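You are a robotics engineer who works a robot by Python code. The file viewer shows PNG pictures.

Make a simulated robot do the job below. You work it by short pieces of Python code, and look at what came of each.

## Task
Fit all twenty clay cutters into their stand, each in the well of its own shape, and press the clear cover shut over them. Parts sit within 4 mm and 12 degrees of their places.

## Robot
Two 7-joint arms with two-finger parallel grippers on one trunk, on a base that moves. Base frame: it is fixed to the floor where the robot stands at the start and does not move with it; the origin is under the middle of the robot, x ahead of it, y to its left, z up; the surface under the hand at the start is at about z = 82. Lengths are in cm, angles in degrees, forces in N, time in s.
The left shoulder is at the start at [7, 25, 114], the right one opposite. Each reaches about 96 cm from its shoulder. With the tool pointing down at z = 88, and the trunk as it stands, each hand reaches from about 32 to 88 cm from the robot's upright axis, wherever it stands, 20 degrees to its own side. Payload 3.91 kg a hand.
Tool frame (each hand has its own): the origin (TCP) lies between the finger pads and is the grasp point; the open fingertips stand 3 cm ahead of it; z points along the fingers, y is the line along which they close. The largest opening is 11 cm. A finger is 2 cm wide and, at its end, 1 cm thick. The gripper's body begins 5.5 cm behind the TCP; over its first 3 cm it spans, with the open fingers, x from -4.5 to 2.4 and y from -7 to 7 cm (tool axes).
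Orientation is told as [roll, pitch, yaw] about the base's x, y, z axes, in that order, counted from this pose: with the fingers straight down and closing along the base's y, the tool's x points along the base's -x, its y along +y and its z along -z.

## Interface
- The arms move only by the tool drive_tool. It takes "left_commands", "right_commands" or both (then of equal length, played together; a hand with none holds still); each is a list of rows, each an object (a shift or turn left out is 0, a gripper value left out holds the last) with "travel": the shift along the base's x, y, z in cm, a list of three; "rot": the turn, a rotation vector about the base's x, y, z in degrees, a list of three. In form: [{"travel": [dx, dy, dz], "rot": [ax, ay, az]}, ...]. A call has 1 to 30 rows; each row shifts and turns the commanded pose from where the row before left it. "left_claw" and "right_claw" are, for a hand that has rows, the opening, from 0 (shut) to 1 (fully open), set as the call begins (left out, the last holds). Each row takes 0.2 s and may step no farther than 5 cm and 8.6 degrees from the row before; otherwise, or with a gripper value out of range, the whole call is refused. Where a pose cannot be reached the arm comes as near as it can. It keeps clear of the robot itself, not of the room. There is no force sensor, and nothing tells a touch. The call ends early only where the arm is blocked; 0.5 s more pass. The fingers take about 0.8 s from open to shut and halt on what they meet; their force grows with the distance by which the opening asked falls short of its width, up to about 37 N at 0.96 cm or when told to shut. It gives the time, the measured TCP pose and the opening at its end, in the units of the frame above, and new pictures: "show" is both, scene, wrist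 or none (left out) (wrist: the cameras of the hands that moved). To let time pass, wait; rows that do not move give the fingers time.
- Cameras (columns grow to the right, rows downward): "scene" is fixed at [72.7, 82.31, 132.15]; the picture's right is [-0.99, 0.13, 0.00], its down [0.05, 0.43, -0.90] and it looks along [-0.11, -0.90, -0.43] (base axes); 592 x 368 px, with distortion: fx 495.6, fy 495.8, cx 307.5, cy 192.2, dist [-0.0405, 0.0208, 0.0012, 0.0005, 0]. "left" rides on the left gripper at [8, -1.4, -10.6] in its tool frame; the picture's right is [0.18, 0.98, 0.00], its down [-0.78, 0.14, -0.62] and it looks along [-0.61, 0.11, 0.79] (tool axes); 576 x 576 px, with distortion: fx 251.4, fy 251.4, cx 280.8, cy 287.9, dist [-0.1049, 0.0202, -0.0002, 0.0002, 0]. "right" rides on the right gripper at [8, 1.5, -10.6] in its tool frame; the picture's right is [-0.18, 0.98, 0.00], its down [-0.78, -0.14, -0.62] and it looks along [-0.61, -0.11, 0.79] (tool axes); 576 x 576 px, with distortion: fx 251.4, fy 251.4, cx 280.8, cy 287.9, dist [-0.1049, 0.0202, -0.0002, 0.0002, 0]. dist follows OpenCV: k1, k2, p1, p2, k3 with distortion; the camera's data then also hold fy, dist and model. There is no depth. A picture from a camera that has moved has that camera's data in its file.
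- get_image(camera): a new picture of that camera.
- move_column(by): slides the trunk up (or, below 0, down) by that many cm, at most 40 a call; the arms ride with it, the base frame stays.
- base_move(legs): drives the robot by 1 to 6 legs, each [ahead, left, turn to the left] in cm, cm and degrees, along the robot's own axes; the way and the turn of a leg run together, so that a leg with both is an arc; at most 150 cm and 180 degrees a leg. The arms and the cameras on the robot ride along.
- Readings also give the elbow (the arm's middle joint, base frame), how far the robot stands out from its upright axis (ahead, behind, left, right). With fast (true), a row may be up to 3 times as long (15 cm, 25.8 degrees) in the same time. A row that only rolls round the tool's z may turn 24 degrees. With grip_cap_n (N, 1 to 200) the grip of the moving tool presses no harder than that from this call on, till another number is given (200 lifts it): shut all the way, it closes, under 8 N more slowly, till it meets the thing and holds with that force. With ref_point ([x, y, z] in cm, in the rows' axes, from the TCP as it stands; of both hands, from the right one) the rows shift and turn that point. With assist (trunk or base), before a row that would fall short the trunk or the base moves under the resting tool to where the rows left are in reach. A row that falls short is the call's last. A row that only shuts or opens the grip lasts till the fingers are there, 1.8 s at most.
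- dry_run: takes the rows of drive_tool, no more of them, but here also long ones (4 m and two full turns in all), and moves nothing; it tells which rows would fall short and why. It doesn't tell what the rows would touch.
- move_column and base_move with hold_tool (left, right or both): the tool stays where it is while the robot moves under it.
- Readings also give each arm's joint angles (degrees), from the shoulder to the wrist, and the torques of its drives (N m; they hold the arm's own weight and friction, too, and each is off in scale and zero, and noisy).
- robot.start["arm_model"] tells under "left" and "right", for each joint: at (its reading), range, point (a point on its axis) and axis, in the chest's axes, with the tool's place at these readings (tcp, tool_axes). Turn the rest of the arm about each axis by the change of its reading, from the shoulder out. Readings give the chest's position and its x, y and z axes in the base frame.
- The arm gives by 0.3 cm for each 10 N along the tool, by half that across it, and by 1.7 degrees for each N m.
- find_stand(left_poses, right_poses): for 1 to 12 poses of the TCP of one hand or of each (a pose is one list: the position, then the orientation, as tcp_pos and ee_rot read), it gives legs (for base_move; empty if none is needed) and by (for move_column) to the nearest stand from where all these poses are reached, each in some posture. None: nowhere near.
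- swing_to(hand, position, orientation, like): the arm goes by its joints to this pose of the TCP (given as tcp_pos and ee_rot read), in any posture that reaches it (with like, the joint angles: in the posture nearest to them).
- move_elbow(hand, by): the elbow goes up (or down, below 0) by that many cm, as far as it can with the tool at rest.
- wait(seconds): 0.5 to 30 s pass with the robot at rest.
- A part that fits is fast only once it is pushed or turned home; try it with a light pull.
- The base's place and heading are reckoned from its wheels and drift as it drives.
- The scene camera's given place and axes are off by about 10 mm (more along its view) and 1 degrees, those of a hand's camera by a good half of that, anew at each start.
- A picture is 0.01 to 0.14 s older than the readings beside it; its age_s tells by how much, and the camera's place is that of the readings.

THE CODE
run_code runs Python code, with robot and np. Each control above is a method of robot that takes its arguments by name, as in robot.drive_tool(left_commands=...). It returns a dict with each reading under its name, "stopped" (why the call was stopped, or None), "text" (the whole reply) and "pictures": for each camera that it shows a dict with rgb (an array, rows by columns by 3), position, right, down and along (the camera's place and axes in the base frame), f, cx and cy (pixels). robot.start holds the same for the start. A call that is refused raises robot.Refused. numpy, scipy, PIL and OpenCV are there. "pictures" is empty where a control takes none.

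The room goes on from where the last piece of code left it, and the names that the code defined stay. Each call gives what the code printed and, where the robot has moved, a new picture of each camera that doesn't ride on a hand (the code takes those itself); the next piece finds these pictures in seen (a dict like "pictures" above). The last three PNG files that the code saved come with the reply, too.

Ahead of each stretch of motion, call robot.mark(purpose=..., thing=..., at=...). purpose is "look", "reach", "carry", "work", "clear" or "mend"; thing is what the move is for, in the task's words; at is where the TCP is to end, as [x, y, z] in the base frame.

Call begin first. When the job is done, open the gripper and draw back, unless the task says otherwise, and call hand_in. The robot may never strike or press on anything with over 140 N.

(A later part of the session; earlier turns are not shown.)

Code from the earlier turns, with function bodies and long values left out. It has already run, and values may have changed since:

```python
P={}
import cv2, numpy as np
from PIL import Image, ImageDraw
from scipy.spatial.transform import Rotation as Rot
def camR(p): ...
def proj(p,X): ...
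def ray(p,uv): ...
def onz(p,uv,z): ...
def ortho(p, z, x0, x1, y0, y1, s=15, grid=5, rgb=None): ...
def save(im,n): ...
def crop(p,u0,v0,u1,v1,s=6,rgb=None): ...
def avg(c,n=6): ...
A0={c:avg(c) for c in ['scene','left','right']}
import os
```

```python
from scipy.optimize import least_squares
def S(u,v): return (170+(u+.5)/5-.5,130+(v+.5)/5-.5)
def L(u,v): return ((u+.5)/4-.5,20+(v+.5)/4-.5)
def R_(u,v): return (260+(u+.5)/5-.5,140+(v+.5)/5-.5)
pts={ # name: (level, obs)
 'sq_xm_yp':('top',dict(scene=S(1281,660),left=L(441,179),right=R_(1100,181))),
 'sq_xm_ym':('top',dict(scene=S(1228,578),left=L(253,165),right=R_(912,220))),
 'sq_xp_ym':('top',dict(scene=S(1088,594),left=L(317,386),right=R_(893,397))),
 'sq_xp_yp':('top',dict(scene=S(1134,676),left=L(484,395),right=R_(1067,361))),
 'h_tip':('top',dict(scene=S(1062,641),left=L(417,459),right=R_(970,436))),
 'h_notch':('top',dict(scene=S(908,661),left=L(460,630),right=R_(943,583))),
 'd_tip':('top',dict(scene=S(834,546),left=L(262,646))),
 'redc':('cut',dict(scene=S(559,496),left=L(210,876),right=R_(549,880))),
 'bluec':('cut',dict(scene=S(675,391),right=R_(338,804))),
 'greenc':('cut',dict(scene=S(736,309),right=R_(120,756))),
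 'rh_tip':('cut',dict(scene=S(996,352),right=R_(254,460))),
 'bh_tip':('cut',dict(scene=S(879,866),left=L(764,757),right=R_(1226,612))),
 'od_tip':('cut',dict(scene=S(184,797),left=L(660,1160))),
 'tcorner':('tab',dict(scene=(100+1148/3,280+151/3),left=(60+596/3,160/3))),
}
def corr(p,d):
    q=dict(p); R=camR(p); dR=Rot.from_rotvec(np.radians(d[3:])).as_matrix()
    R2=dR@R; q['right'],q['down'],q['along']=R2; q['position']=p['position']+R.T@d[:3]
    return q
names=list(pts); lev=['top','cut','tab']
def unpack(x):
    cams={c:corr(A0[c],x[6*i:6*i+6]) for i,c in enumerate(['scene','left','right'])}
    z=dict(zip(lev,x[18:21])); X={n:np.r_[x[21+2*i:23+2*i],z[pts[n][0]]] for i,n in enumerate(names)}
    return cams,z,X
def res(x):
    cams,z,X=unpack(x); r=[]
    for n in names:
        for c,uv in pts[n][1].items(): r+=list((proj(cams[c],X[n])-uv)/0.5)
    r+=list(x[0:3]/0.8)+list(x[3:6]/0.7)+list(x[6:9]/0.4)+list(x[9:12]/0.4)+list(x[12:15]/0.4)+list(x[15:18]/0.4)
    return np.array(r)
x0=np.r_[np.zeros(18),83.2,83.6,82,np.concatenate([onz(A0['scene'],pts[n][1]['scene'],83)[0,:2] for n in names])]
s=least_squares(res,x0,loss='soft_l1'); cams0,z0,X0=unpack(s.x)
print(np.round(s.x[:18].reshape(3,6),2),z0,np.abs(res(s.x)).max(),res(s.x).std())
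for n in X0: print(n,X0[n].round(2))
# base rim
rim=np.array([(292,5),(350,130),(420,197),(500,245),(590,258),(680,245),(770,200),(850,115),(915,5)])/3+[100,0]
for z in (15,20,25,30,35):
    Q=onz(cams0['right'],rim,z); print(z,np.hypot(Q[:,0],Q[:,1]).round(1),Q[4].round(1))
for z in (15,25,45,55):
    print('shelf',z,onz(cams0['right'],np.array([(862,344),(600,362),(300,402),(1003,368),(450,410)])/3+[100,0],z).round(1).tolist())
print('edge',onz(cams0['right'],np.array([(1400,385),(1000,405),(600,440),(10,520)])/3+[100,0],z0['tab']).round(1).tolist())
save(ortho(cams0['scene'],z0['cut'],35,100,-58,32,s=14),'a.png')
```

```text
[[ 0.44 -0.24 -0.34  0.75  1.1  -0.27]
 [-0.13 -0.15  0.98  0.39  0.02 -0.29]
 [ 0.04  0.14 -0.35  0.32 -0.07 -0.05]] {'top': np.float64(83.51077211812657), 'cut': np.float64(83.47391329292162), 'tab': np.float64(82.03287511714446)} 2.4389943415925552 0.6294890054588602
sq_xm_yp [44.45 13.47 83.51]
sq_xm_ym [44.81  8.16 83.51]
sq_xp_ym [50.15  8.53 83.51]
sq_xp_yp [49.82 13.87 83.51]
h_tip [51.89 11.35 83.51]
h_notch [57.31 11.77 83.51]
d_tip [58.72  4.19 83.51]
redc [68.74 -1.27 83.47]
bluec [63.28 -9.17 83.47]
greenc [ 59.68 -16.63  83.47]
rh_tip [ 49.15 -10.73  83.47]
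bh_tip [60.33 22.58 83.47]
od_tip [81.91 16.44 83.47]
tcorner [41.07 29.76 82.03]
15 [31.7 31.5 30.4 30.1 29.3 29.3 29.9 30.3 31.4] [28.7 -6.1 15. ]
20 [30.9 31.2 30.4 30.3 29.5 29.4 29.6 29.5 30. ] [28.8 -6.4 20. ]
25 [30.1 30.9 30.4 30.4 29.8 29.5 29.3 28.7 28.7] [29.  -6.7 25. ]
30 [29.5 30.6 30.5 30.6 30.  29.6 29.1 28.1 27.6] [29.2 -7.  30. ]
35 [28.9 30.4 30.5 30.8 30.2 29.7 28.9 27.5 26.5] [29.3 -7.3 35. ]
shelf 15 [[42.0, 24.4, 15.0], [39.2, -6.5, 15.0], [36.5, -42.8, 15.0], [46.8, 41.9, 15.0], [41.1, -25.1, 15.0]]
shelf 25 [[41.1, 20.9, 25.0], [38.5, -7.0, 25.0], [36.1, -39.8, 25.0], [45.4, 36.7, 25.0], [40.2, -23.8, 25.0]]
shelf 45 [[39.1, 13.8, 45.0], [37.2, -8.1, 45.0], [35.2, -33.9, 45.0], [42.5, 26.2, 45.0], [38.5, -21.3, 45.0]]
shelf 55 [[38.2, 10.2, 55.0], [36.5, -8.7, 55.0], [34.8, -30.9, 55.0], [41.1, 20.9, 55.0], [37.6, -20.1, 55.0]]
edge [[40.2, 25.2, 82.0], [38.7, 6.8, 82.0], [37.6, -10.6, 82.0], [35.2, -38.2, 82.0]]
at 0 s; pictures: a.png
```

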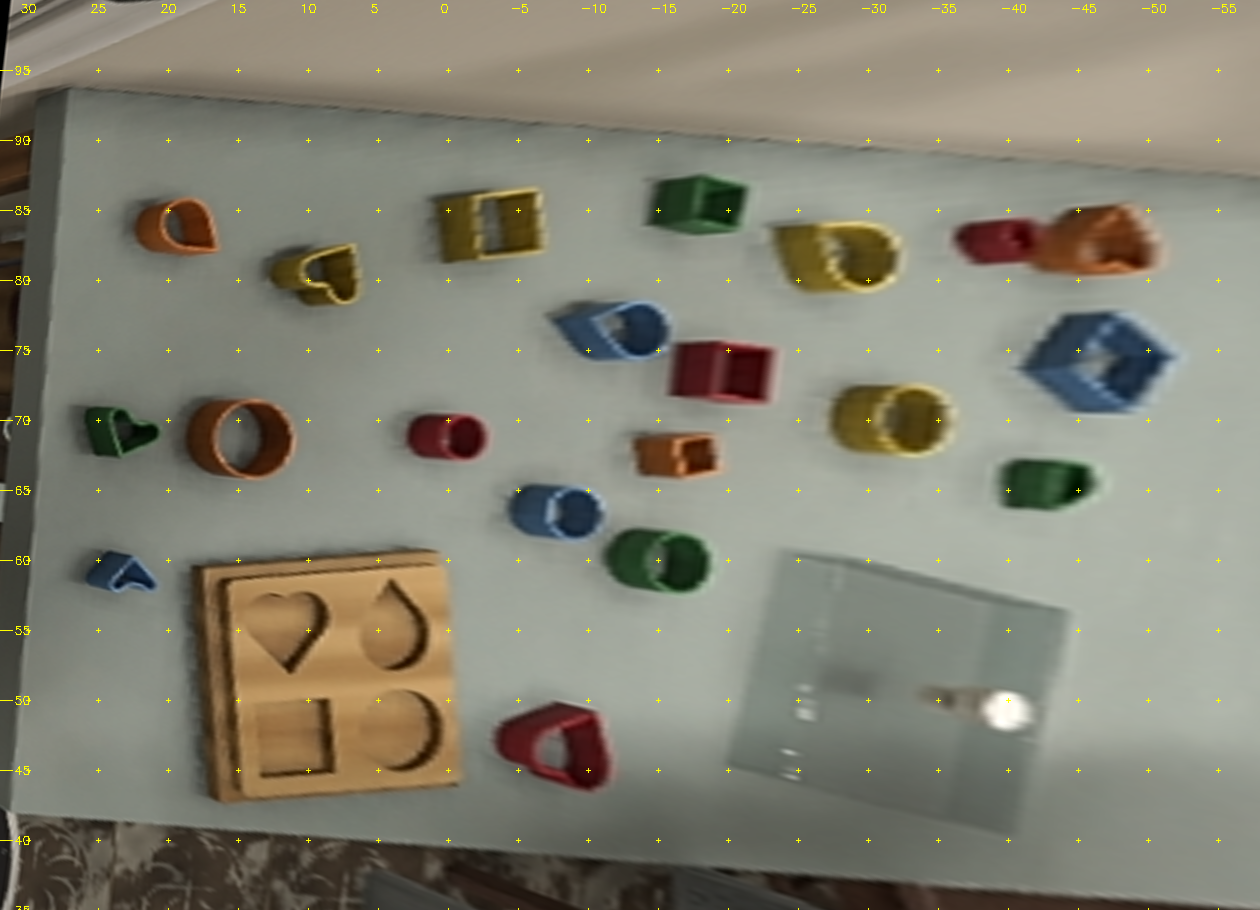

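```python
import shutil; print(shutil.which('gcc'),shutil.which('cc'))
try:
    import numba; print('numba')
except Exception as e: print(e)
a=ortho(cams0['left'],83.5,41,62,-2,19,s=35,grid=0); b=ortho(cams0['right'],83.5,41,62,-2,19,s=35,grid=0)
save(np.hstack([a,b]),'a.png')
a=ortho(cams0['right'],83.5,42,51,-13,-4,s=70,grid=1); b=ortho(cams0['left'],83.5,55,63,18.5,26.5,s=70,grid=1)
b=cv2.copyMakeBorder(b,0,a.shape[0]-b.shape[0],0,0,0)
save(np.hstack([a,b]),'b.png')
save(np.hstack([crop(A0['left'],130,210,210,290,8),crop(A0['left'],350,245,430,325,8)]),'c.png')
```

```text
None None
No module named 'numba'
at 0 s; pictures: a.png, b.png, c.png
```

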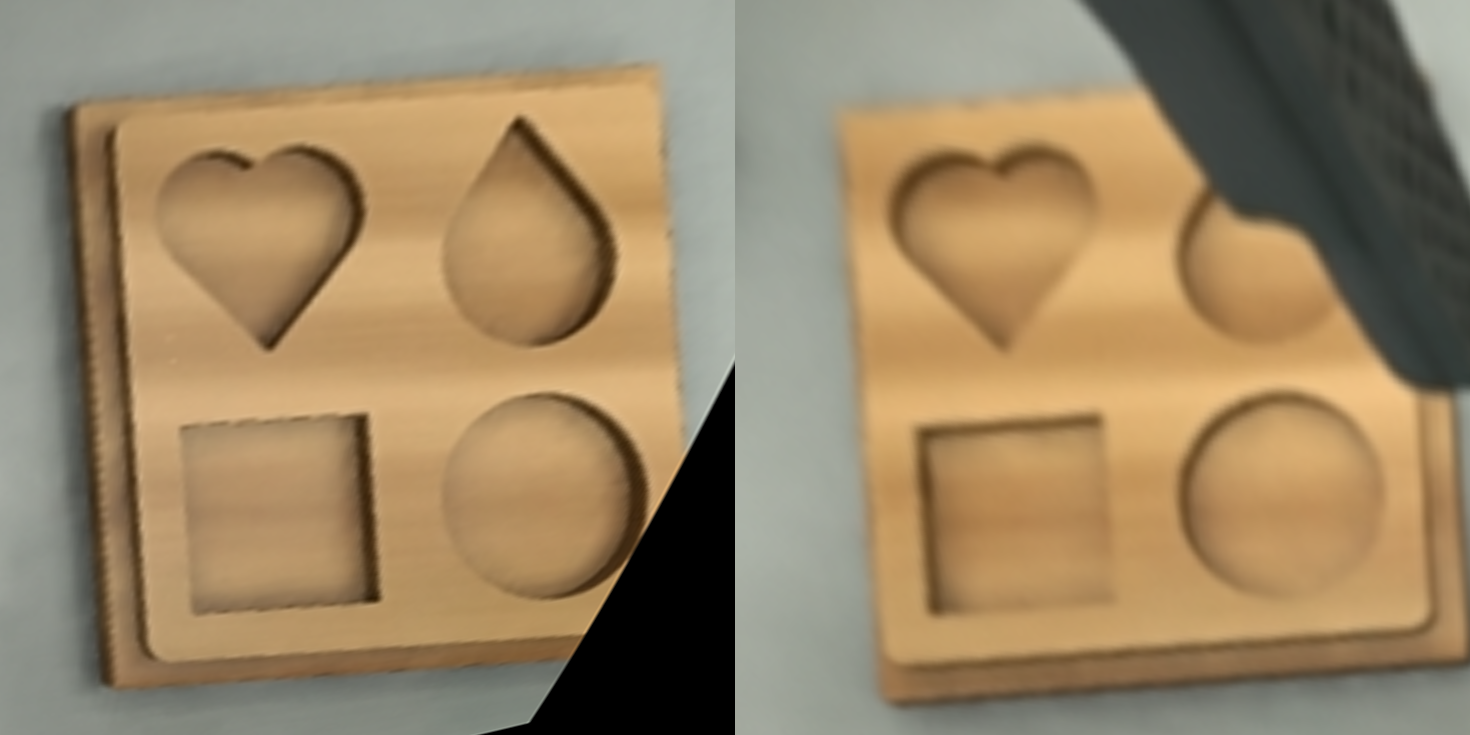

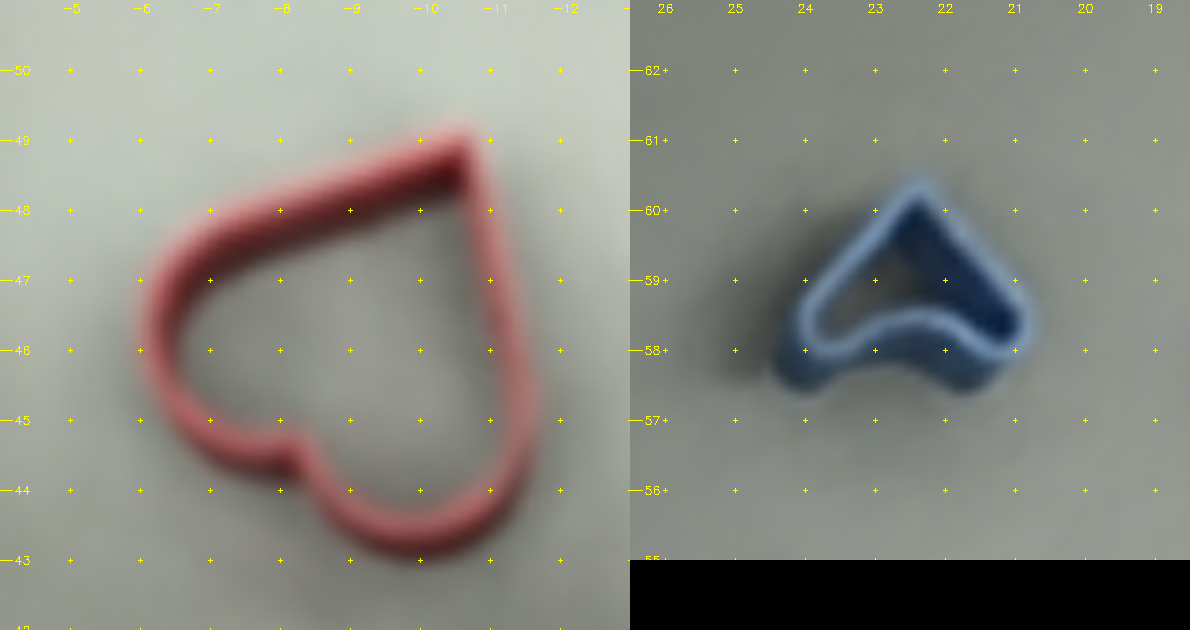

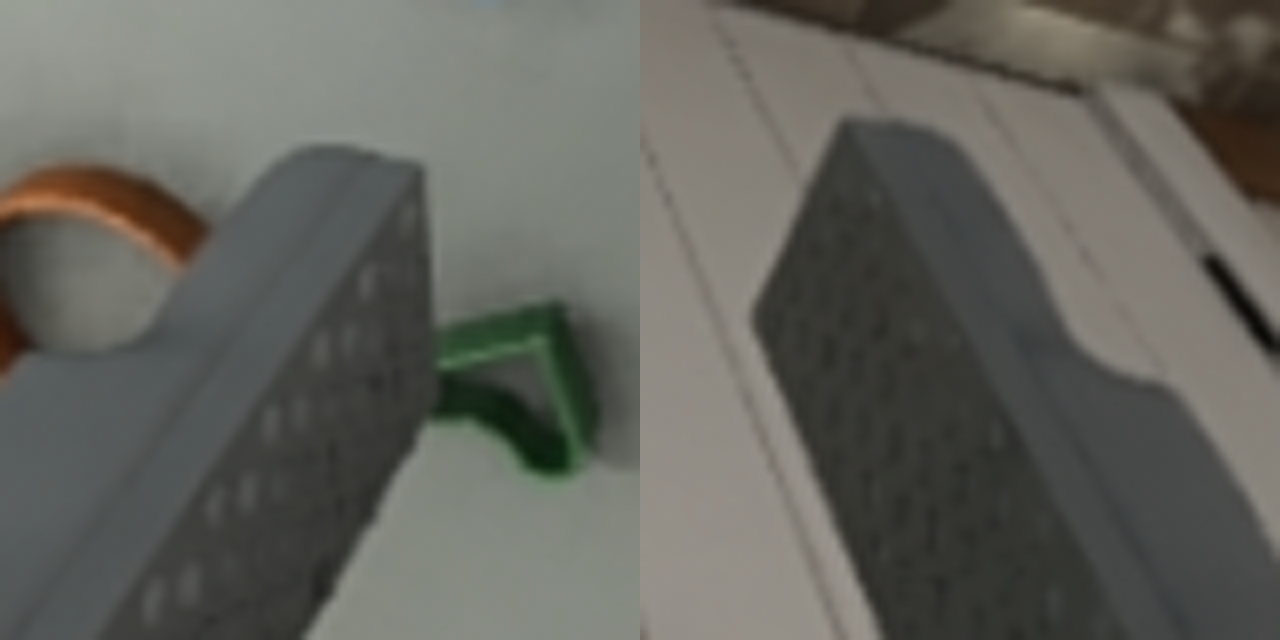

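```python
import time, copy
from scipy import sparse
SP=dict(cr=2.75,sa=2.5,dr=2.32,dL=3.86,hr=1.68,hc=1.13,hL=3.72,pitch=0.31,t=0.17,h=1.6,wc=0.18,wd=0.5)
def seg(a,b,n): return a+(b-a)*np.arange(n)[:,None]/n
def arc(c,r,t0,t1,n): 
    t=t0+(t1-t0)*np.arange(n)/n; return np.c_[c[0]+r*np.cos(t),c[1]+r*np.sin(t)]
def outline(sh,a,sp):
    if sh=='c': return arc((0,0),sp['cr']-a,0,2*np.pi,48)
    if sh=='s':
        q=(sp['sa']-a)*np.array([[1,1],[-1,1],[-1,-1],[1,-1.]])
        return np.vstack([seg(q[i],q[(i+1)%4],10) for i in range(4)])
    if sh=='d':
        r,Lx=sp['dr'],sp['dL']; th=np.arccos(r/Lx); tip=np.array([Lx-a*Lx/r,0]); r=r-a
        T=r*np.array([np.cos(th),np.sin(th)])
        return np.vstack([seg(tip,T,7),arc((0,0),r,th,2*np.pi-th,32),seg(T*[1,-1],tip,7)])
    if sh=='h':
        r,c,Lx=sp['hr'],sp['hc'],sp['hL']; D=np.hypot(Lx,c); th=-np.arctan2(c,Lx)+np.arccos(r/D)
        tip=np.array([Lx-a/np.cos(th),0]); ra=max(r-a,0.02); T=np.array([0,c])+ra*np.array([np.cos(th),np.sin(th)])
        if a>0:
            tn=np.pi+np.arcsin(c/r); N=(-np.sqrt(r*r-c*c),0); nb=arc(N,a,tn-np.pi,0,4); end=np.array([[N[0]+a,0]])
        else:
            tn=np.pi+np.arcsin(c/ra); end=np.array([[-np.sqrt(ra*ra-c*c),0]]); nb=np.repeat(end,4,0)
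        H=np.vstack([seg(tip,T,8),arc((0,c),ra,th,tn,16),nb])
        return np.vstack([H,end,(H[1:]*[1,-1])[::-1]])
def Rz(d): return Rot.from_euler('z',d,degrees=True).as_matrix()
def cutter(sh,k,pos,yaw,sp,tilt=(0,0),layer=0):
    a=k*sp['pitch']; R=Rot.from_rotvec(np.radians([tilt[0],tilt[1],0])).as_matrix()@Rz(yaw)
    return dict(o=outline(sh,a,sp),i=outline(sh,a+sp['t'],sp),h=sp['h'],pos=np.array(pos,float),R=R,well=False,layer=layer)
def well(sh,pos,yaw,sp):
    return dict(o=outline(sh,-sp['wc']-0.75,sp),i=outline(sh,-sp['wc'],sp),h=sp['wd'],pos=np.array(pos,float),R=Rz(yaw),well=True,layer=0)
NB=13
def faces(p,objs):
    Q=[];key=[];F=[];vis=[]
    for j,o in enumerate(objs):
        n=len(o['o']); nx=np.roll(np.arange(n),-1)
        W=lambda P2,z:np.c_[P2,np.full(n,z)]@o['R'].T+o['pos']
        zs=[0,o['h']*0.4,o['h']*0.75,o['h']]
        P3=np.array([[W(o[s],z) for z in zs] for s in 'oi']); U=proj(p,P3)
        ref=P3[1,3] if o['well'] else (P3[0,3]+P3[1,3])/2
        mid=(ref+ref[nx])/2; dist=np.hypot(*(mid-p['position'])[:,:2].T)
        base=o['layer']*1000-dist
        for s in (0,1):
            e=P3[s,0][nx]-P3[s,0]; nr=np.c_[e[:,1],-e[:,0]]*(1 if s==0 else -1); ln=np.linalg.norm(nr,axis=1); nr=nr/np.maximum(ln,1e-9)[:,None]
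            v=(((p['position']-P3[s,0])[:,:2]*nr).sum(1)>0)&(ln>1e-6)
            if o['well'] and s==0: v[:]=False
            for l in range(3):
                Q.append(np.stack([U[s,l],U[s,l][nx],U[s,l+1][nx],U[s,l+1]],1)); key.append(base); vis.append(v)
                f=np.zeros((n,NB*len(objs))); b=j*NB+3+5*s; f[:,b]=1; f[:,b+1:b+3]=nr; f[:,b+3]=l-1; f[:,b+4]=nr[:,0]*nr[:,1]; F.append(f)
        Q.append(np.stack([U[0,3],U[0,3][nx],U[1,3][nx],U[1,3]],1)); key.append(base+(0.0001 if o['well'] else 0.25)); vis.append(np.ones(n,bool))
        f=np.zeros((n,NB*len(objs))); f[:,j*NB]=1; dd=(mid-o['pos'])[:,:2]/3; f[:,j*NB+1:j*NB+3]=dd; F.append(f)
    return np.concatenate(Q),np.concatenate(key),np.concatenate(F),np.concatenate(vis)
SS=4
def labels(p,objs,roi):
    u0,v0,u1,v1=roi; Q,key,F,vis=faces(p,objs)
    lab=np.zeros(((v1-v0)*SS,(u1-u0)*SS),np.uint16)
    Qi=np.round((((Q-[u0,v0])+.5)*SS-.5)*16).clip(-2e5,2e5).astype(np.int32)
    for i in np.argsort(key,kind='stable'):
        if vis[i]: cv2.fillConvexPoly(lab,Qi[i],int(i+1),8,4)
    return lab,np.vstack([np.zeros(F.shape[1]),F]).astype(np.float32)
def down(a,sig):
    a=cv2.resize(a,(a.shape[1]//SS,a.shape[0]//SS),interpolation=cv2.INTER_AREA); return cv2.GaussianBlur(a,(0,0),sig)
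def bgbasis(p,objs,roi):
    u0,v0,u1,v1=roi; H,Wd=v1-v0,u1-u0
    vv,uu=np.mgrid[:H,:Wd]; B=[np.ones((H,Wd)),uu/Wd-.5,vv/H-.5]
    m=np.zeros((H,Wd),np.float32); fl=np.zeros((H,Wd),np.float32); sc=1
    for o in objs:
        if o['layer']>0: continue
        U=[proj(p,np.c_[o[s],np.zeros(len(o[s]))]@o['R'].T+o['pos'])-[u0,v0] for s in 'oi']
        cv2.fillPoly(m,[np.round(u*16).astype(np.int32) for u in U],1.0,8,4); sc=p['f']/np.linalg.norm(o['pos']-p['position'])
        cv2.fillPoly(fl,[np.round(U[1]*16).astype(np.int32)],1.0,8,4)
    g=cv2.GaussianBlur(m,(0,0),0.55*sc); g2=cv2.GaussianBlur(m,(0,0),0.25*sc); gy,gx=np.gradient(g)
    B+=[g*3,g2*2,gx*sc*3,gy*sc*3,cv2.GaussianBlur(fl,(0,0),0.3*sc)]
    return np.stack(B,-1).astype(np.float32)
def bbox(p,objs,m=6):
    U=np.concatenate([proj(p,np.c_[o['o'],np.full(len(o['o']),z)]@o['R'].T+o['pos']) for o in objs for z in (0,o['h'])])
    H,Wd=p['rgb'].shape[:2]
    return (int(max(0,U[:,0].min()-m)),int(max(0,U[:,1].min()-m)),int(min(Wd,U[:,0].max()+m+1)),int(min(H,U[:,1].max()+m+1)))
def linview(fn,x,idx,steps,sig,extra=0,band=3,mask=None,want=False):
    p,objs=fn(x); roi=bbox(p,objs,6+int(2*extra)); u0,v0,u1,v1=roi
    if u1-u0<6 or v1-v0<6: return None
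    I=p['rgb'][v0:v1,u0:u1].astype(np.float32)
    if extra: I=cv2.GaussianBlur(I,(0,0),extra)
    sg=np.hypot(sig,extra); lab,F=labels(p,objs,roi); H,Wd=I.shape[:2]
    pix=((np.arange(H*SS)//SS)[:,None]*Wd+(np.arange(Wd*SS)//SS)[None]).ravel(); nz=lab.ravel()>0
    Wm=sparse.csr_matrix((np.full(nz.sum(),1/SS**2,np.float32),(pix[nz],lab.ravel()[nz])),shape=(H*Wd,len(F)))
    Bo=(Wm@F).reshape(H,Wd,-1); cov=np.asarray(Wm.sum(1)).reshape(H,Wd)
    G=bgbasis(p,objs,roi); B=np.concatenate([Bo,G*(1-cov)[...,None]],-1).astype(np.float32)
    B=np.concatenate([cv2.GaussianBlur(np.ascontiguousarray(B[...,i:i+4]),(0,0),sg).reshape(H,Wd,-1) for i in range(0,B.shape[-1],4)],-1)
    k=int(band+2*extra); ker=cv2.getStructuringElement(cv2.MORPH_ELLIPSE,(2*k+1,2*k+1))
    solid=np.zeros((H,Wd),np.uint8); inw=np.zeros((H,Wd),np.uint8); anyw=False
    for j,o in enumerate(objs):
        if o['well']:
            anyw=True; U=proj(p,np.c_[o['i']*.3+o['o']*.7,np.full(len(o['o']),o['h'])]@o['R'].T+o['pos'])-[u0,v0]
            cv2.fillPoly(inw,[np.round(U).astype(np.int32)],1)
        else: solid|=((Bo[...,j*NB]+Bo[...,j*NB+3]+Bo[...,j*NB+8])>.3).astype(np.uint8)
    sel=cv2.dilate(solid,ker)>0
    if anyw: sel=((inw>0)&(cv2.dilate((cov>.3).astype(np.uint8),ker)>0))|(sel&((inw>0)|(cv2.dilate(solid,np.ones((3,3)))>0)))
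    if mask is not None: sel&=~mask[v0:v1,u0:u1]
    if sel.sum()<30: return None
    A=B[sel].astype(float); Y=I[sel].astype(float); w=np.ones(len(A)); reg=np.eye(A.shape[1])*0.02
    for it in range(3):
        Aw=A*w[:,None]; N=Aw.T@A+reg; C=np.linalg.solve(N,Aw.T@Y); r=Y-A@C; rn=np.linalg.norm(r,axis=1); s=max(np.median(rn),3)
        if it<2: w=1/(1+(rn/(2.5*s))**2)
    K=F.shape[1]; bg=(G@C[K:]).astype(np.float32); Cf=C[:K].astype(np.float32)
    def synth(xx):
        pp,oo=fn(xx); lb,FF=labels(pp,oo,roi); lut=np.c_[FF@Cf,np.ones(len(FF))].astype(np.float32); lut[0]=0
        a=lut[lb]; a=cv2.resize(a,(Wd,H),interpolation=cv2.INTER_AREA)
        return cv2.GaussianBlur(a[...,:3]+bg*(1-a[...,3:]),(0,0),sg)
    J=[]
    for i in idx:
        e=np.zeros(len(x)); e[i]=steps[i]; d=((synth(x+e)-synth(x-e))/(2*steps[i]))[sel].astype(float)
        J.append((d-A@np.linalg.solve(N,Aw.T@d)).ravel())
    out=dict(rms=float(np.sqrt((rn**2).mean()/3)),med=float(np.median(rn)),n=len(A),C=C)
    if idx:
        J=np.array(J); w3=np.repeat(w,3)/(s*s*8)
        out['H']=(J*w3)@J.T; out['g']=(J*w3)@r.ravel()
    if want:
        Sy=synth(x); D=(128+2*(I-Sy))*sel[...,None]; out['img']=np.hstack([I,Sy,D]).clip(0,255).astype(np.uint8)
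    return out
def fit(views,x0,steps,prior,sched=(2,1,0,0,0),xp=None,verbose=False):
    x=np.array(x0,float); xp=x.copy() if xp is None else np.array(xp,float); steps=np.array(steps,float); Pm=np.diag(1/np.array(prior,float)**2)
    for n,ex in enumerate(sched):
        Hs=Pm.copy(); g=Pm@(xp-x); outs=[]
        for v in views:
            idx=list(v.get('idx',range(len(x)))); o=linview(v['fn'],x,idx,steps*(1+ex*.7),v['sig'],ex,mask=v.get('mask'),want=(n==len(sched)-1)); outs.append(o)
            if o is None: continue
            Hs[np.ix_(idx,idx)]+=o['H']; g[idx]+=o['g']
        dx=np.linalg.solve(Hs,g); x=x+dx
        if verbose: print(ex,np.round([o['rms'] for o in outs if o],1),np.abs(dx/steps).max().round(2))
    return x,np.sqrt(np.diag(np.linalg.inv(Hs))),outs,Hs
def sheet(outs,name,s=4,width=1500):
    ims=[cv2.resize(o['img'],None,fx=s,fy=s,interpolation=cv2.INTER_CUBIC) for o in outs if o]
    width=max([width]+[i.shape[1] for i in ims]); rows=[[]]; w=0
    for i in ims:
        if w+i.shape[1]>width: rows.append([]); w=0
        rows[-1].append(i); w+=i.shape[1]+4
    Hh=sum(max(i.shape[0] for i in r)+4 for r in rows); out=np.zeros((Hh,width,3),np.uint8); y=0
    for r in rows:
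        xx=0
        for i in r: out[y:y+i.shape[0],xx:xx+i.shape[1]]=i; xx+=i.shape[1]+4
        y+=max(i.shape[0] for i in r)+4
    save(out,name)
PC={ # name: shape, rank (0 = largest), x, y, yaw
'c4':[68.75,-1.3,0],'c3':[63.3,-9.2,0],'c2':[59.7,-16.6,0],'c1':[70,-33.4,0],'c0':[68.7,13.8,0],
's4':[67.5,-17.9,5],'s3':[85.4,-19.7,-18],'s2':[73.3,-21.4,-3],'s1':[84.2,-4.8,6],'s0':[74.2,-48.6,40],
'h4':[58.3,22.5,-2],'h3':[69.3,22.6,140],'h2':[80.2,8.7,-40],'h1':[82.3,-48.2,15],'h0':[45.7,-8.9,-28],
'd4':[82.8,-41,0],'d3':[65.5,-44.6,-150],'d2':[84,18.3,-135],'d1':[76.3,-13.7,85],'d0':[81.7,-30,55]}
COL=dict(c4='red',c3='blue',c2='green',c1='yellow',c0='orange',s4='orange',s3='green',s2='red',s1='yellow',s0='blue',h4='blue',h3='green',h2='yellow',h1='orange',h0='red',d4='red',d3='green',d2='orange',d1='blue',d0='yellow')
SHN=dict(c='round',s='square',h='heart',d='drop')
ZT=82.0; SIG=dict(scene=0.7,left=0.6,right=1.2)
t0=time.time(); outs=[]
for n,v in PC.items():
    fn=lambda x,n=n:(cams0['scene'],[cutter(n[0],x[3],(x[0],x[1],ZT),x[2],SP)])
    best=None
    for y0 in ([v[2]] if n not in('d4','d3','h1') else range(-180,180,45)):
        x,sd,o,_=fit([dict(fn=fn,sig=.7)],[v[0],v[1],y0,int(n[1])],[.05,.1,2,.15],[2,2,50,.5],sched=(1,1,0.5,0,0))
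        if best is None or o[0]['rms']<best[2][0]['rms']: best=(x,sd,o)
    x,sd,o=best; print(n,x.round(2),sd.round(2),round(o[0]['rms'],1)); outs+=o; PC[n]=list(x[:3])
sheet(outs,'a.png',4); print(time.time()-t0)
```

```text
c4 [68.75 -1.08 11.79  3.55] [0.01 0.02 2.93 0.03] 5.8
c3 [63.31 -8.85 19.81  2.7 ] [0.02 0.04 4.8  0.06] 9.5
c2 [ 59.77 -16.37   5.02   1.72] [0.02 0.04 3.62 0.07] 7.8
c1 [ 69.96 -33.08  11.78   0.72] [0.02 0.03 2.39 0.05] 7.7
c0 [ 68.63  14.04 -16.67  -0.21] [0.01 0.02 2.24 0.03] 8.4
s4 [ 67.45 -17.7    9.08   3.59] [0.02 0.04 1.01 0.06] 12.6
s3 [ 85.5  -19.32 -11.92   2.55] [0.02 0.03 0.83 0.05] 7.5
s2 [ 73.39 -20.86  -7.78   1.7 ] [0.02 0.02 0.45 0.04] 11.0
s1 [84.   -4.15  6.55  0.54] [0.01 0.02 0.36 0.04] 9.0
s0 [ 74.11 -48.14  51.72  -0.31] [0.02 0.05 0.71 0.06] 8.7
h4 [58.32 22.58  0.17  3.72] [0.01 0.01 0.47 0.02] 7.4
h3 [ 69.57  22.49 154.88   2.78] [0.01 0.01 0.4  0.03] 7.4
h2 [ 80.07   8.55 -32.67   1.74] [0.01 0.02 0.69 0.04] 9.7
h1 [ 82.1  -47.85  -9.37   0.67] [0.03 0.06 1.4  0.07] 17.8
h0 [ 45.84  -8.65 -28.37  -0.15] [0.01 0.02 0.53 0.04] 7.5
d4 [  83.17  -40.9  -163.      3.65] [0.04 0.07 4.55 0.1 ] 13.7
d3 [ 65.6  -44.42 152.03   2.94] [0.01 0.03 1.16 0.05] 6.5
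d2 [  84.     18.8  -132.35    1.67] [0.01 0.02 0.65 0.03] 7.4
d1 [ 76.4  -13.56  75.97   0.69] [0.03 0.04 1.36 0.07] 14.1
d0 [ 81.63 -29.52  52.16  -0.31] [0.02 0.04 0.95 0.06] 10.2
4.734143018722534
at 0 s; pictures: a.png
```

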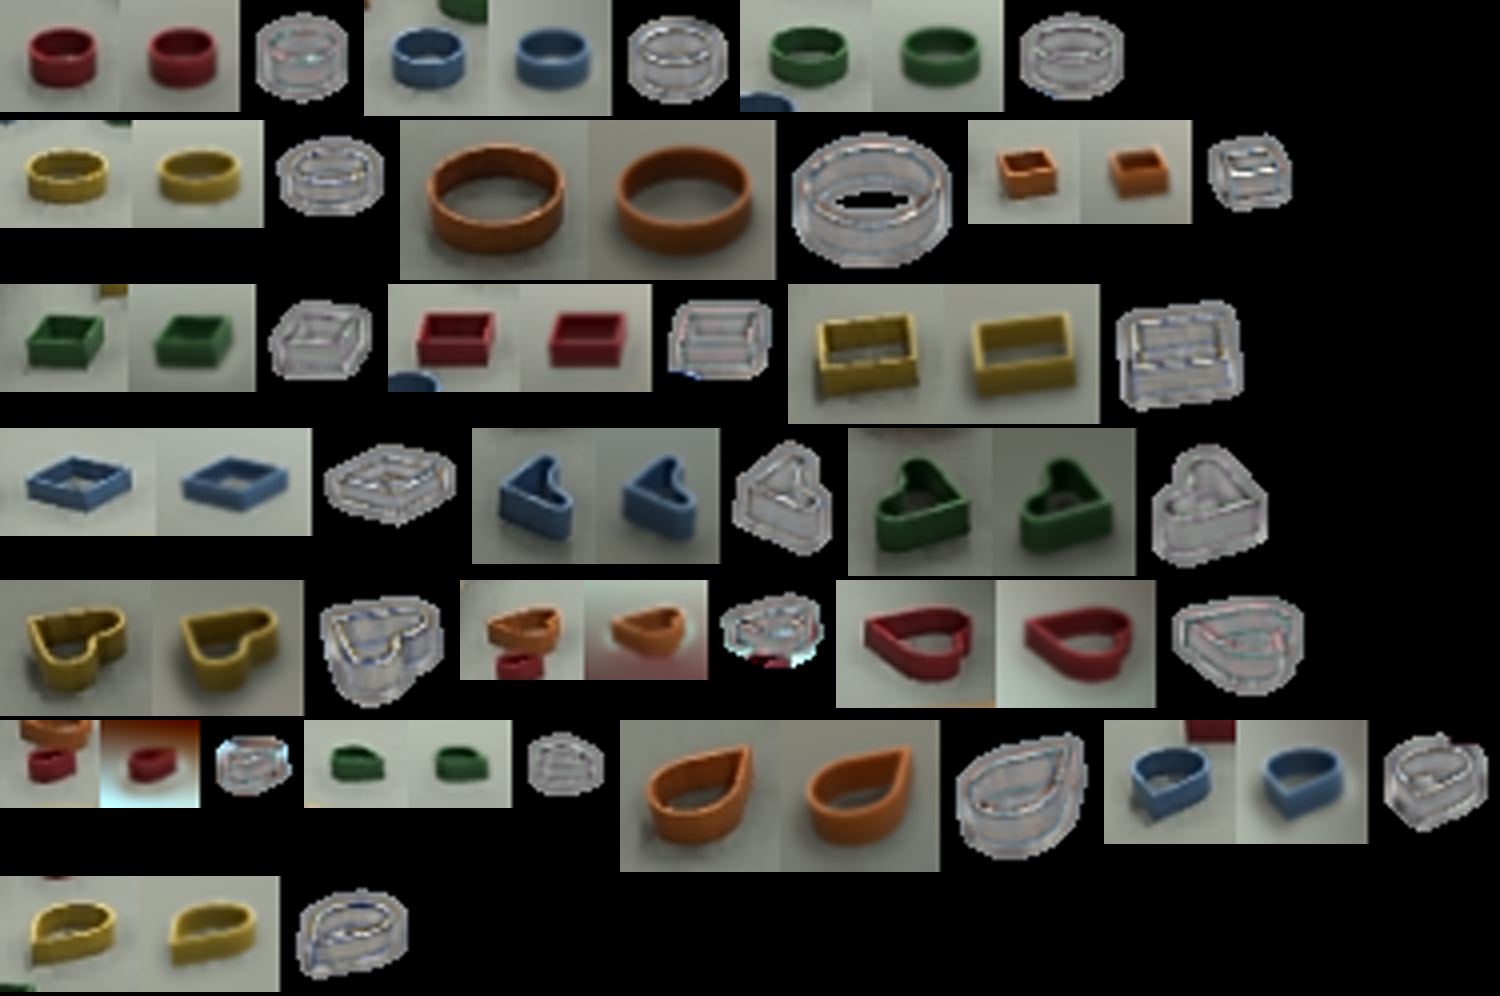

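```python
AM=robot.start['arm_model']
R0=np.diag([-1.,1,-1])
def toolR(rpy): return Rot.from_euler('xyz',rpy,degrees=True).as_matrix()@R0
def fk(h,q):
    m=AM[h]; R=np.eye(3); t=np.zeros(3); el=None
    for i in range(7):
        a=np.array(m['axis'][i]); a/=np.linalg.norm(a); p=np.array(m['point'][i])
        if i==3: el=R@p+t
        Ri=Rot.from_rotvec(a*np.radians(q[i]-m['at'][i])).as_matrix(); t=t+R@(p-Ri@p); R=R@Ri
    return R@np.array(m['tcp'])+t, R@np.array(m['tool_axes']).T, el
def ik(h,pos,Rt,q0,chest,w=0.01):
    rg=np.array(AM[h]['range']); qn=np.array(q0,float).clip(rg[:,0]+1,rg[:,1]-1)
    def f(q):
        p,R,_=fk(h,q); return np.r_[p+chest-pos,Rot.from_matrix(R@Rt.T).as_rotvec()*30,w*(q-qn)[:3]]
    s=least_squares(f,qn,bounds=(rg[:,0],rg[:,1])); return s.x,np.linalg.norm(s.fun[:6])
WELLS0=dict(c=(47.8,3.4),s=(47.3,11.0),h=(55.8,11.6),d=(54.6,3.9))
for B in [(6,-6)]:
  chest=np.array([0.49+B[0],-0.03+B[1],113.94])
  for h in ['left','right']:
    print(B,h)
    for n,v in list(WELLS0.items())+list(PC.items()):
        if len(n)==2 and ((h=='left' and v[1]<-22) or (h=='right' and v[1]>10)): continue
        q0=np.array(AM[h]['at']); q,e=ik(h,np.array([v[0],v[1],86.]),toolR([0,0,0]),q0,chest)
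        print(' ',n,np.round(v,0),q.round(0),round(e,2),(fk(h,q)[2]+chest).round(0))
q=np.array(AM['left']['at']); q[6]+=10; print(Rot.from_matrix(fk('left',q)[1]@R0).as_euler('xyz',degrees=True))
q=np.array(AM['right']['at']); q[6]+=10; print(Rot.from_matrix(fk('right',q)[1]@R0).as_euler('xyz',degrees=True))
```

```text
(6, -6) left
  c [48.  3.] [ 65.  34. -79. 125.  71. -99.  87.] 0.01 [ 44.  40. 100.]
  s [47. 11.] [ 63.  47. -77. 130.  72. -96.  80.] 0.0 [ 39.  47. 102.]
  h [56. 12.] [ 65.  44. -75. 116.  73. -96.  69.] 0.0 [ 41.  45. 102.]
  d [55.  4.] [ 66.  34. -77. 115.  72. -98.  77.] 0.01 [ 45.  39. 101.]
  c4 [69. -1. 12.] [ 70.  19. -74.  84.  70. -97.  61.] 0.01 [ 49.  30. 101.]
  c3 [63. -9. 20.] [ 69.  12. -76.  88.  70. -98.  72.] 0.01 [ 50.  26. 101.]
  c2 [ 60. -16.   5.] [ 69.   3. -78.  86.  69. -98.  79.] 0.01 [ 51.  19. 100.]
  c0 [ 69.  14. -17.] [ 68.  37. -72.  92.  73. -95.  51.] 0.0 [ 44.  42. 102.]
  s4 [ 67. -18.   9.] [ 71.  -2. -75.  68.  67. -96.  66.] 0.01 [ 51.  15. 102.]
  s3 [ 85. -19. -12.] [ 82. -23. -81.  10.  76. -80.  33.] 4.5 [ 49.   1. 109.]
  s2 [ 73. -21.  -8.] [ 73. -13. -72.  45.  63. -93.  54.] 0.02 [ 50.   8. 104.]
  s1 [84. -4.  7.] [ 76.  -4. -67.  32.  63. -91.  33.] 0.02 [ 52.  14. 105.]
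  h4 [58. 23.  0.] [ 65.  56. -73. 112.  76. -92.  54.] 0.0 [ 35.  51. 105.]
  h3 [ 70.  22. 155.] [ 68.  45. -70.  90.  74. -93.  42.] 0.0 [ 41.  46. 103.]
  h2 [ 80.   9. -33.] [ 72.  19. -70.  61.  68. -94.  38.] 0.01 [ 50.  30. 103.]
  h0 [ 46.  -9. -28.] [  66.   16.  -82.  117.   70. -101.   98.] 0.01 [49. 28. 98.]
  d2 [  84.   19. -132.] [ 73.  22. -67.  50.  68. -92.  24.] 0.01 [ 49.  32. 104.]
  d1 [ 76. -14.  76.] [ 73.  -5. -71.  49.  65. -94.  50.] 0.01 [ 51.  14. 103.]
(6, -6) right
  c [48.  3.] [  65.    5.  -81.  106. -112.  103.  -84.] 0.01 [ 50. -33.  98.]
  s [47. 11.] [  66.   -5.  -82.   95. -113.  102.  -84.] 0.01 [ 49. -25.  98.]
  h [56. 12.] [  67.   -7.  -78.   81. -114.  100.  -97.] 0.01 [ 50. -25.  99.]
  d [55.  4.] [  67.    5.  -78.   95. -113.  101.  -94.] 0.01 [ 50. -32.  99.]
  c4 [69. -1. 12.] [  69.    6.  -72.   74. -114.   98. -117.] 0.01 [ 51. -33. 100.]
  c3 [63. -9. 20.] [  67.   19.  -73.   94. -112.  100. -111.] 0.0 [ 49. -42.  99.]
  c2 [ 60. -16.   5.] [  65.   31.  -72.  106. -110.   99. -110.] 0.0 [ 45. -50. 100.]
  c1 [ 70. -33.  12.] [  66.   42.  -67.   89. -108.   96. -137.] 0.0 [ 42. -57. 102.]
  s4 [ 67. -18.   9.] [  67.   28.  -70.   91. -111.   98. -122.] 0.0 [ 47. -48. 100.]
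  s3 [ 85. -19. -12.] [  75.    8.  -64.   39. -118.   92. -153.] 0.01 [ 52. -35. 104.]
  s2 [ 73. -21.  -8.] [  68.   26.  -68.   79. -112.   97. -132.] 0.0 [ 47. -47. 101.]
  s1 [84. -4.  7.] [  78.  -11.  -63.   22. -122.   89. -150.] 0.02 [ 51. -21. 107.]
  s0 [ 74. -48.  52.] [  66.   48.  -64.   74. -107.   93. -159.] 0.0 [ 39. -60. 104.]
  h2 [ 80.   9. -33.] [  81.  -23.  -82.   15. -103.   84. -142.] 1.3 [ 49. -14. 109.]
  h1 [ 82. -48.  -9.] [  71.   35.  -62.   50. -113.   93. -170.] 0.0 [ 45. -53. 104.]
  h0 [ 46.  -9. -28.] [  63.   23.  -79.  122. -111.  103.  -85.] 0.0 [ 47. -45.  98.]
  d4 [  83.  -41. -163.] [  72.   30.  -63.   51. -114.   93. -164.] 0.0 [ 47. -49. 104.]
  d3 [ 66. -44. 152.] [  64.   58.  -67.   95. -104.   92. -145.] 0.0 [ 34. -64. 105.]
  d1 [ 76. -14.  76.] [  70.   15.  -68.   67. -114.   97. -133.] 0.0 [ 50. -39. 101.]
  d0 [ 82. -30.  52.] [  71.   24.  -65.   58. -114.   95. -151.] 0.0 [ 49. -46. 103.]
[-0.01556825 -0.35214565 10.00577737]
[  0.1012329   -0.34284354 -10.01749144]
at 0 s; pictures: none, as the robot has not moved
```

```python
robot.mark(purpose='reach',thing='clay cutters',at=[58.6,28.4,109])
r=robot.base_move(legs=[[6,-6,0]])
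print(r['text'])
def snap(c,n=8):
    rs=[robot.get_image(camera=c) for i in range(n)]
    ims=[q['pictures'][c] for q in rs]
    p=dict(ims[-1]); p['rgb']=np.mean([q['rgb'] for q in ims[1:]],0).round().astype(np.uint8); p['cam']=c
    p['read']={k:v for k,v in rs[-1].items() if k not in('pictures',)}
    return p
A1={c:snap(c) for c in ['left','right']}
print(A1['left']['read'])
save(np.hstack([A1['left']['rgb'],A1['right']['rgb']]),'a.png')
```

```text
clock: 1.7
left_tcp_pos: [58.48, 28.53, 108.92]
left_ee_rot: [-0.2, 0.1, 0.1]
left_grip_width: 10.99
left_joint angles: [82.5, 59.0, -58.1, 108.5, 94.5, -115.2, 49.3]
left_joint torques: [18.82, 2.34, 7.46, -3.6, -0.06, -0.03, 0.14]
left_elbow: [34.77, 52.71, 112.52]
right_tcp_pos: [46.02, -19.56, 107.18]
right_ee_rot: [-0.2, 0.1, 0.1]
right_grip_width: 11.0
right_joint angles: [81.7, 35.8, -58.0, 129.2, -77.7, 115.2, -85.8]
right_joint torques: [18.2, 1.33, 7.34, -2.74, -0.28, -0.31, -0.07]
right_elbow: [46.29, -53.07, 110.35]
trunk travel left (down, up): [-57.5, 36.5]
robot x, y, heading: [5.61, -6.16, 0.1]
stands out: [58.4, 29.0, 66.9, 55.1]
chest position: [6.35, -5.97, 113.97]
chest axes: [[1.0, 0.0015, -0.0032], [-0.0015, 1.0, -0.001], [0.0032, 0.001, 1.0]]
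{'stopped': None, 'text': 'taken', 'taken': ''}
at 2 s; pictures: scene, a.png
```

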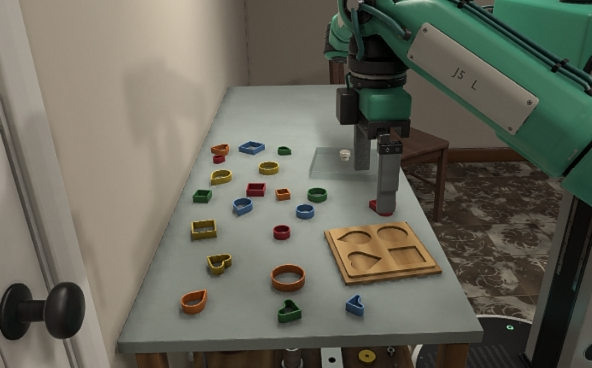

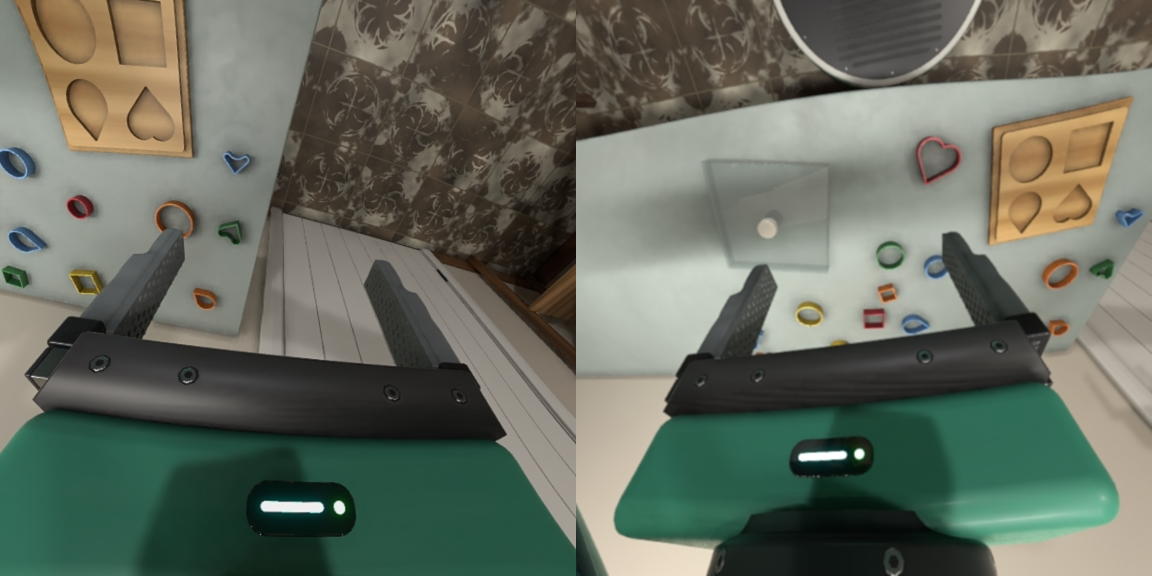

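```python
def mount(p,rd,h):
    Rt=toolR(rd[h+'_ee_rot']); t=np.array(rd[h+'_tcp_pos'])
    return Rt.T@(p['position']-t), camR(p)@Rt
for h in ['left','right']:
    for p,rd in [(A0[h],robot.start),(A1[h],r)]:
        a,b=mount(p,rd,h); print(h,a.round(3),b.round(4).tolist())
tips=np.array([[1,-5.5,3],[-1,-5.5,3],[1,5.5,3],[-1,5.5,3]])
ims=[]
for h in ['left','right']:
    Rt=toolR(r[h+'_ee_rot']); t=np.array(r[h+'_tcp_pos']); U=proj(A1[h],tips@Rt.T+t); print(U.round(1))
    for k in (0,2):
        u0,v0=(U[k:k+2].mean(0)-25).astype(int); im=crop(A1[h],u0,v0,u0+50,v0+50,7).copy()
        for u in U[k:k+2]: cv2.drawMarker(im,tuple(((u-[u0,v0]+.5)*7).astype(int).tolist()),(255,0,0),cv2.MARKER_CROSS,9,1)
        ims.append(im); print(u0,v0)
save(np.hstack(ims),'a.png')
```

```text
left [  7.858  -1.478 -10.474] [[0.1788, 0.9839, -0.0017], [-0.7759, 0.1399, -0.6152], [-0.605, 0.1112, 0.7884]]
left [  8.031  -1.673 -10.51 ] [[0.1793, 0.9838, -0.0024], [-0.7745, 0.1397, -0.617], [-0.6066, 0.1125, 0.787]]
right [  7.788   1.272 -10.469] [[-0.1792, 0.9838, -0.001], [-0.7756, -0.1419, -0.615], [-0.6052, -0.1094, 0.7885]]
right [  7.926   1.567 -10.582] [[-0.1789, 0.9839, -0.0012], [-0.7752, -0.1417, -0.6156], [-0.6058, -0.1092, 0.788]]
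[[194.5 229.5]
 [195.1 258.2]
 [371.7 258.1]
 [360.3 282.9]]
169 218
340 245
[[190.3 256.4]
 [201.7 281.4]
 [367.7 227.4]
 [367.  256.3]]
170 243
342 216
at 2 s; pictures: a.png
```

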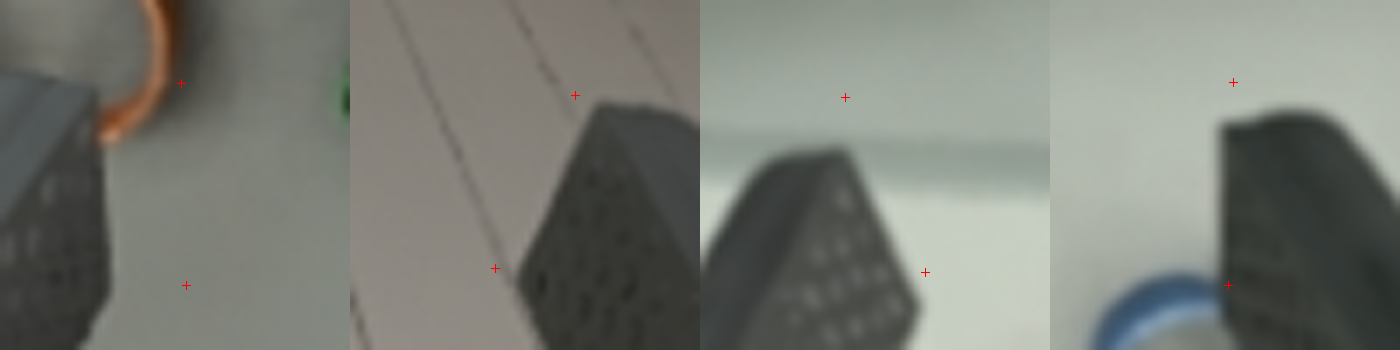

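```python
CMD={h:dict(p=np.array(r[h+'_tcp_pos']),yaw=0.0) for h in ['left','right']}
LAST=r; LOG=[]
def bez(Pts,s):
    Pts=[np.array(p,float) for p in Pts]
    A=np.array(Pts)[:,None,:]*np.ones((1,len(s),1))
    while len(A)>1: A=A[:-1]*(1-s)[None,:,None]+A[1:]*s[None,:,None]
    return A[0]
def plan(h,to,yaw=None,via=(),vmax=4.2,n=None,ywin=(0,1),nmin=2):
    c=CMD[h]; yaw=c['yaw'] if yaw is None else yaw
    s=np.linspace(0,1,400); B=bez([c['p']]+list(via)+[to],s)
    u=((s-ywin[0])/(ywin[1]-ywin[0])).clip(0,1); u=0.65*u+0.35*(3*u*u-2*u**3); Y=c['yaw']+(yaw-c['yaw'])*u
    dl=np.linalg.norm(np.diff(B,axis=0),axis=1); cost=np.r_[0,np.cumsum(((dl/vmax)**4+(np.abs(np.diff(Y))/8.3)**4)**.25+1e-9)]
    def tm(N):
        w=np.minimum(1,np.minimum(np.arange(N)+1,N-np.arange(N))/2.6); return np.r_[0,np.cumsum(w)]
    N=nmin
    while tm(N)[-1]<cost[-1]: N+=1
    if n: N=max(N,n)
    T=tm(N); si=np.interp(T/T[-1]*cost[-1],cost,s)
    return np.c_[np.stack([np.interp(si,s,B[:,k]) for k in range(3)],1),np.interp(si,s,Y)]
def rows(W): return [dict(travel=[float(v) for v in d[:3]],rot=[0,0,float(d[3])]) for d in np.diff(W,axis=0)]
def run(paths,claws={},cap=None,dry=False):
    global LAST
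    N=max(len(W) for W in paths.values())
    paths={h:np.vstack([W]+[W[-1:]]*(N-len(W))) for h,W in paths.items()}
    for i0 in range(0,N-1,30):
        kw={h+'_commands':rows(W[i0:i0+31]) for h,W in paths.items()}
        if dry:
            if N>31: kw={h+'_commands':rows(np.vstack([W[:-1:2],W[-1:]])) for h,W in paths.items()}
            t=robot.dry_run(**kw)['text']; return t
        for h,v in claws.items(): kw[h+'_claw']=float(np.clip(v/11,0,1))
        if cap: kw['grip_cap_n']=cap
        r=robot.drive_tool(**kw); LAST=r
        for h,W in paths.items():
            w=W[min(i0+30,N-1)]; CMD[h]=dict(p=w[:3].copy(),yaw=float(w[3]))
            LOG.append((h,w.copy(),r))
            print(f"{h} t={r['clock']} cmd {w.round(2)} err {(np.array(r[h+'_tcp_pos'])-w[:3]).round(2)} rot {r[h+'_ee_rot']} grip {r[h+'_grip_width']} j7 {r[h+'_joint angles'][6]} chestz {r['chest position'][2]}")
        if r['stopped']: print('STOPPED',r['stopped']); raise RuntimeError(r['text'])
    return r
def shot(h,n=8):
    p=snap(h,n); p['rd']=LAST; p['cmd']=dict(p=CMD[h]['p'].copy(),yaw=CMD[h]['yaw']); p['w']=LAST[h+'_grip_width']; return p
for h in A1: A1[h].update(rd=r,cmd=copy.deepcopy(CMD[h]),w=11.0)
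for h in ['left','right']: A0[h].update(rd=robot.start,w=11.0,cam=h)
tgt=[58.3,22.6,90.0]
W=plan('left',tgt,0,via=[[58.4,22.6,100]])
print(len(W),run({'left':W},dry=True))
robot.mark(purpose='reach',thing='blue heart cutter',at=tgt)
r=run({'left':W},{'left':5.6})
V=[shot('left')]
print(r['text']); print(mount(V[-1],r,'left')[0])
save(crop(V[-1],0,0,576,400,2),'a.png')
```

```text
8 every row is in reach
left t=4.1 cmd [58.3 22.6 90.   0. ] err [-0.2  -0.15  0.02] rot [-0.2, 0.2, 0.1] grip 5.58 j7 55.4 chestz 113.84
clock: 4.1
left_tcp_pos: [58.1, 22.45, 90.02]
left_ee_rot: [-0.2, 0.2, 0.1]
left_grip_width: 5.58
left_joint angles: [75.8, 57.8, -79.8, 114.0, 82.4, -91.3, 55.4]
left_joint torques: [19.72, 2.97, 8.71, -1.28, 0.04, -0.15, 0.34]
left_elbow: [34.8, 51.74, 108.49]
right_tcp_pos: [46.08, -19.56, 107.12]
right_ee_rot: [-0.2, 0.1, 0.1]
right_grip_width: 11.0
right_joint angles: [81.8, 35.7, -57.9, 129.1, -77.6, 115.3, -85.8]
right_joint torques: [18.73, 1.94, 7.7, -2.03, -0.17, -0.22, -0.03]
right_elbow: [46.29, -53.07, 110.35]
left joints allow a turn about the tool's z of: [220.0, -120.0]
trunk travel left (down, up): [-57.5, 36.5]
robot x, y, heading: [5.6, -6.15, 0.1]
stands out: [57.8, 29.0, 65.5, 55.1]
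chest position: [6.31, -6.0, 113.84]
chest axes: [[1.0, 0.0016, -0.0036], [-0.0016, 1.0, -0.0005], [0.0036, 0.0006, 1.0]]
[  7.88952419  -1.4632631  -10.58748172]
at 4 s; pictures: scene, a.png
```

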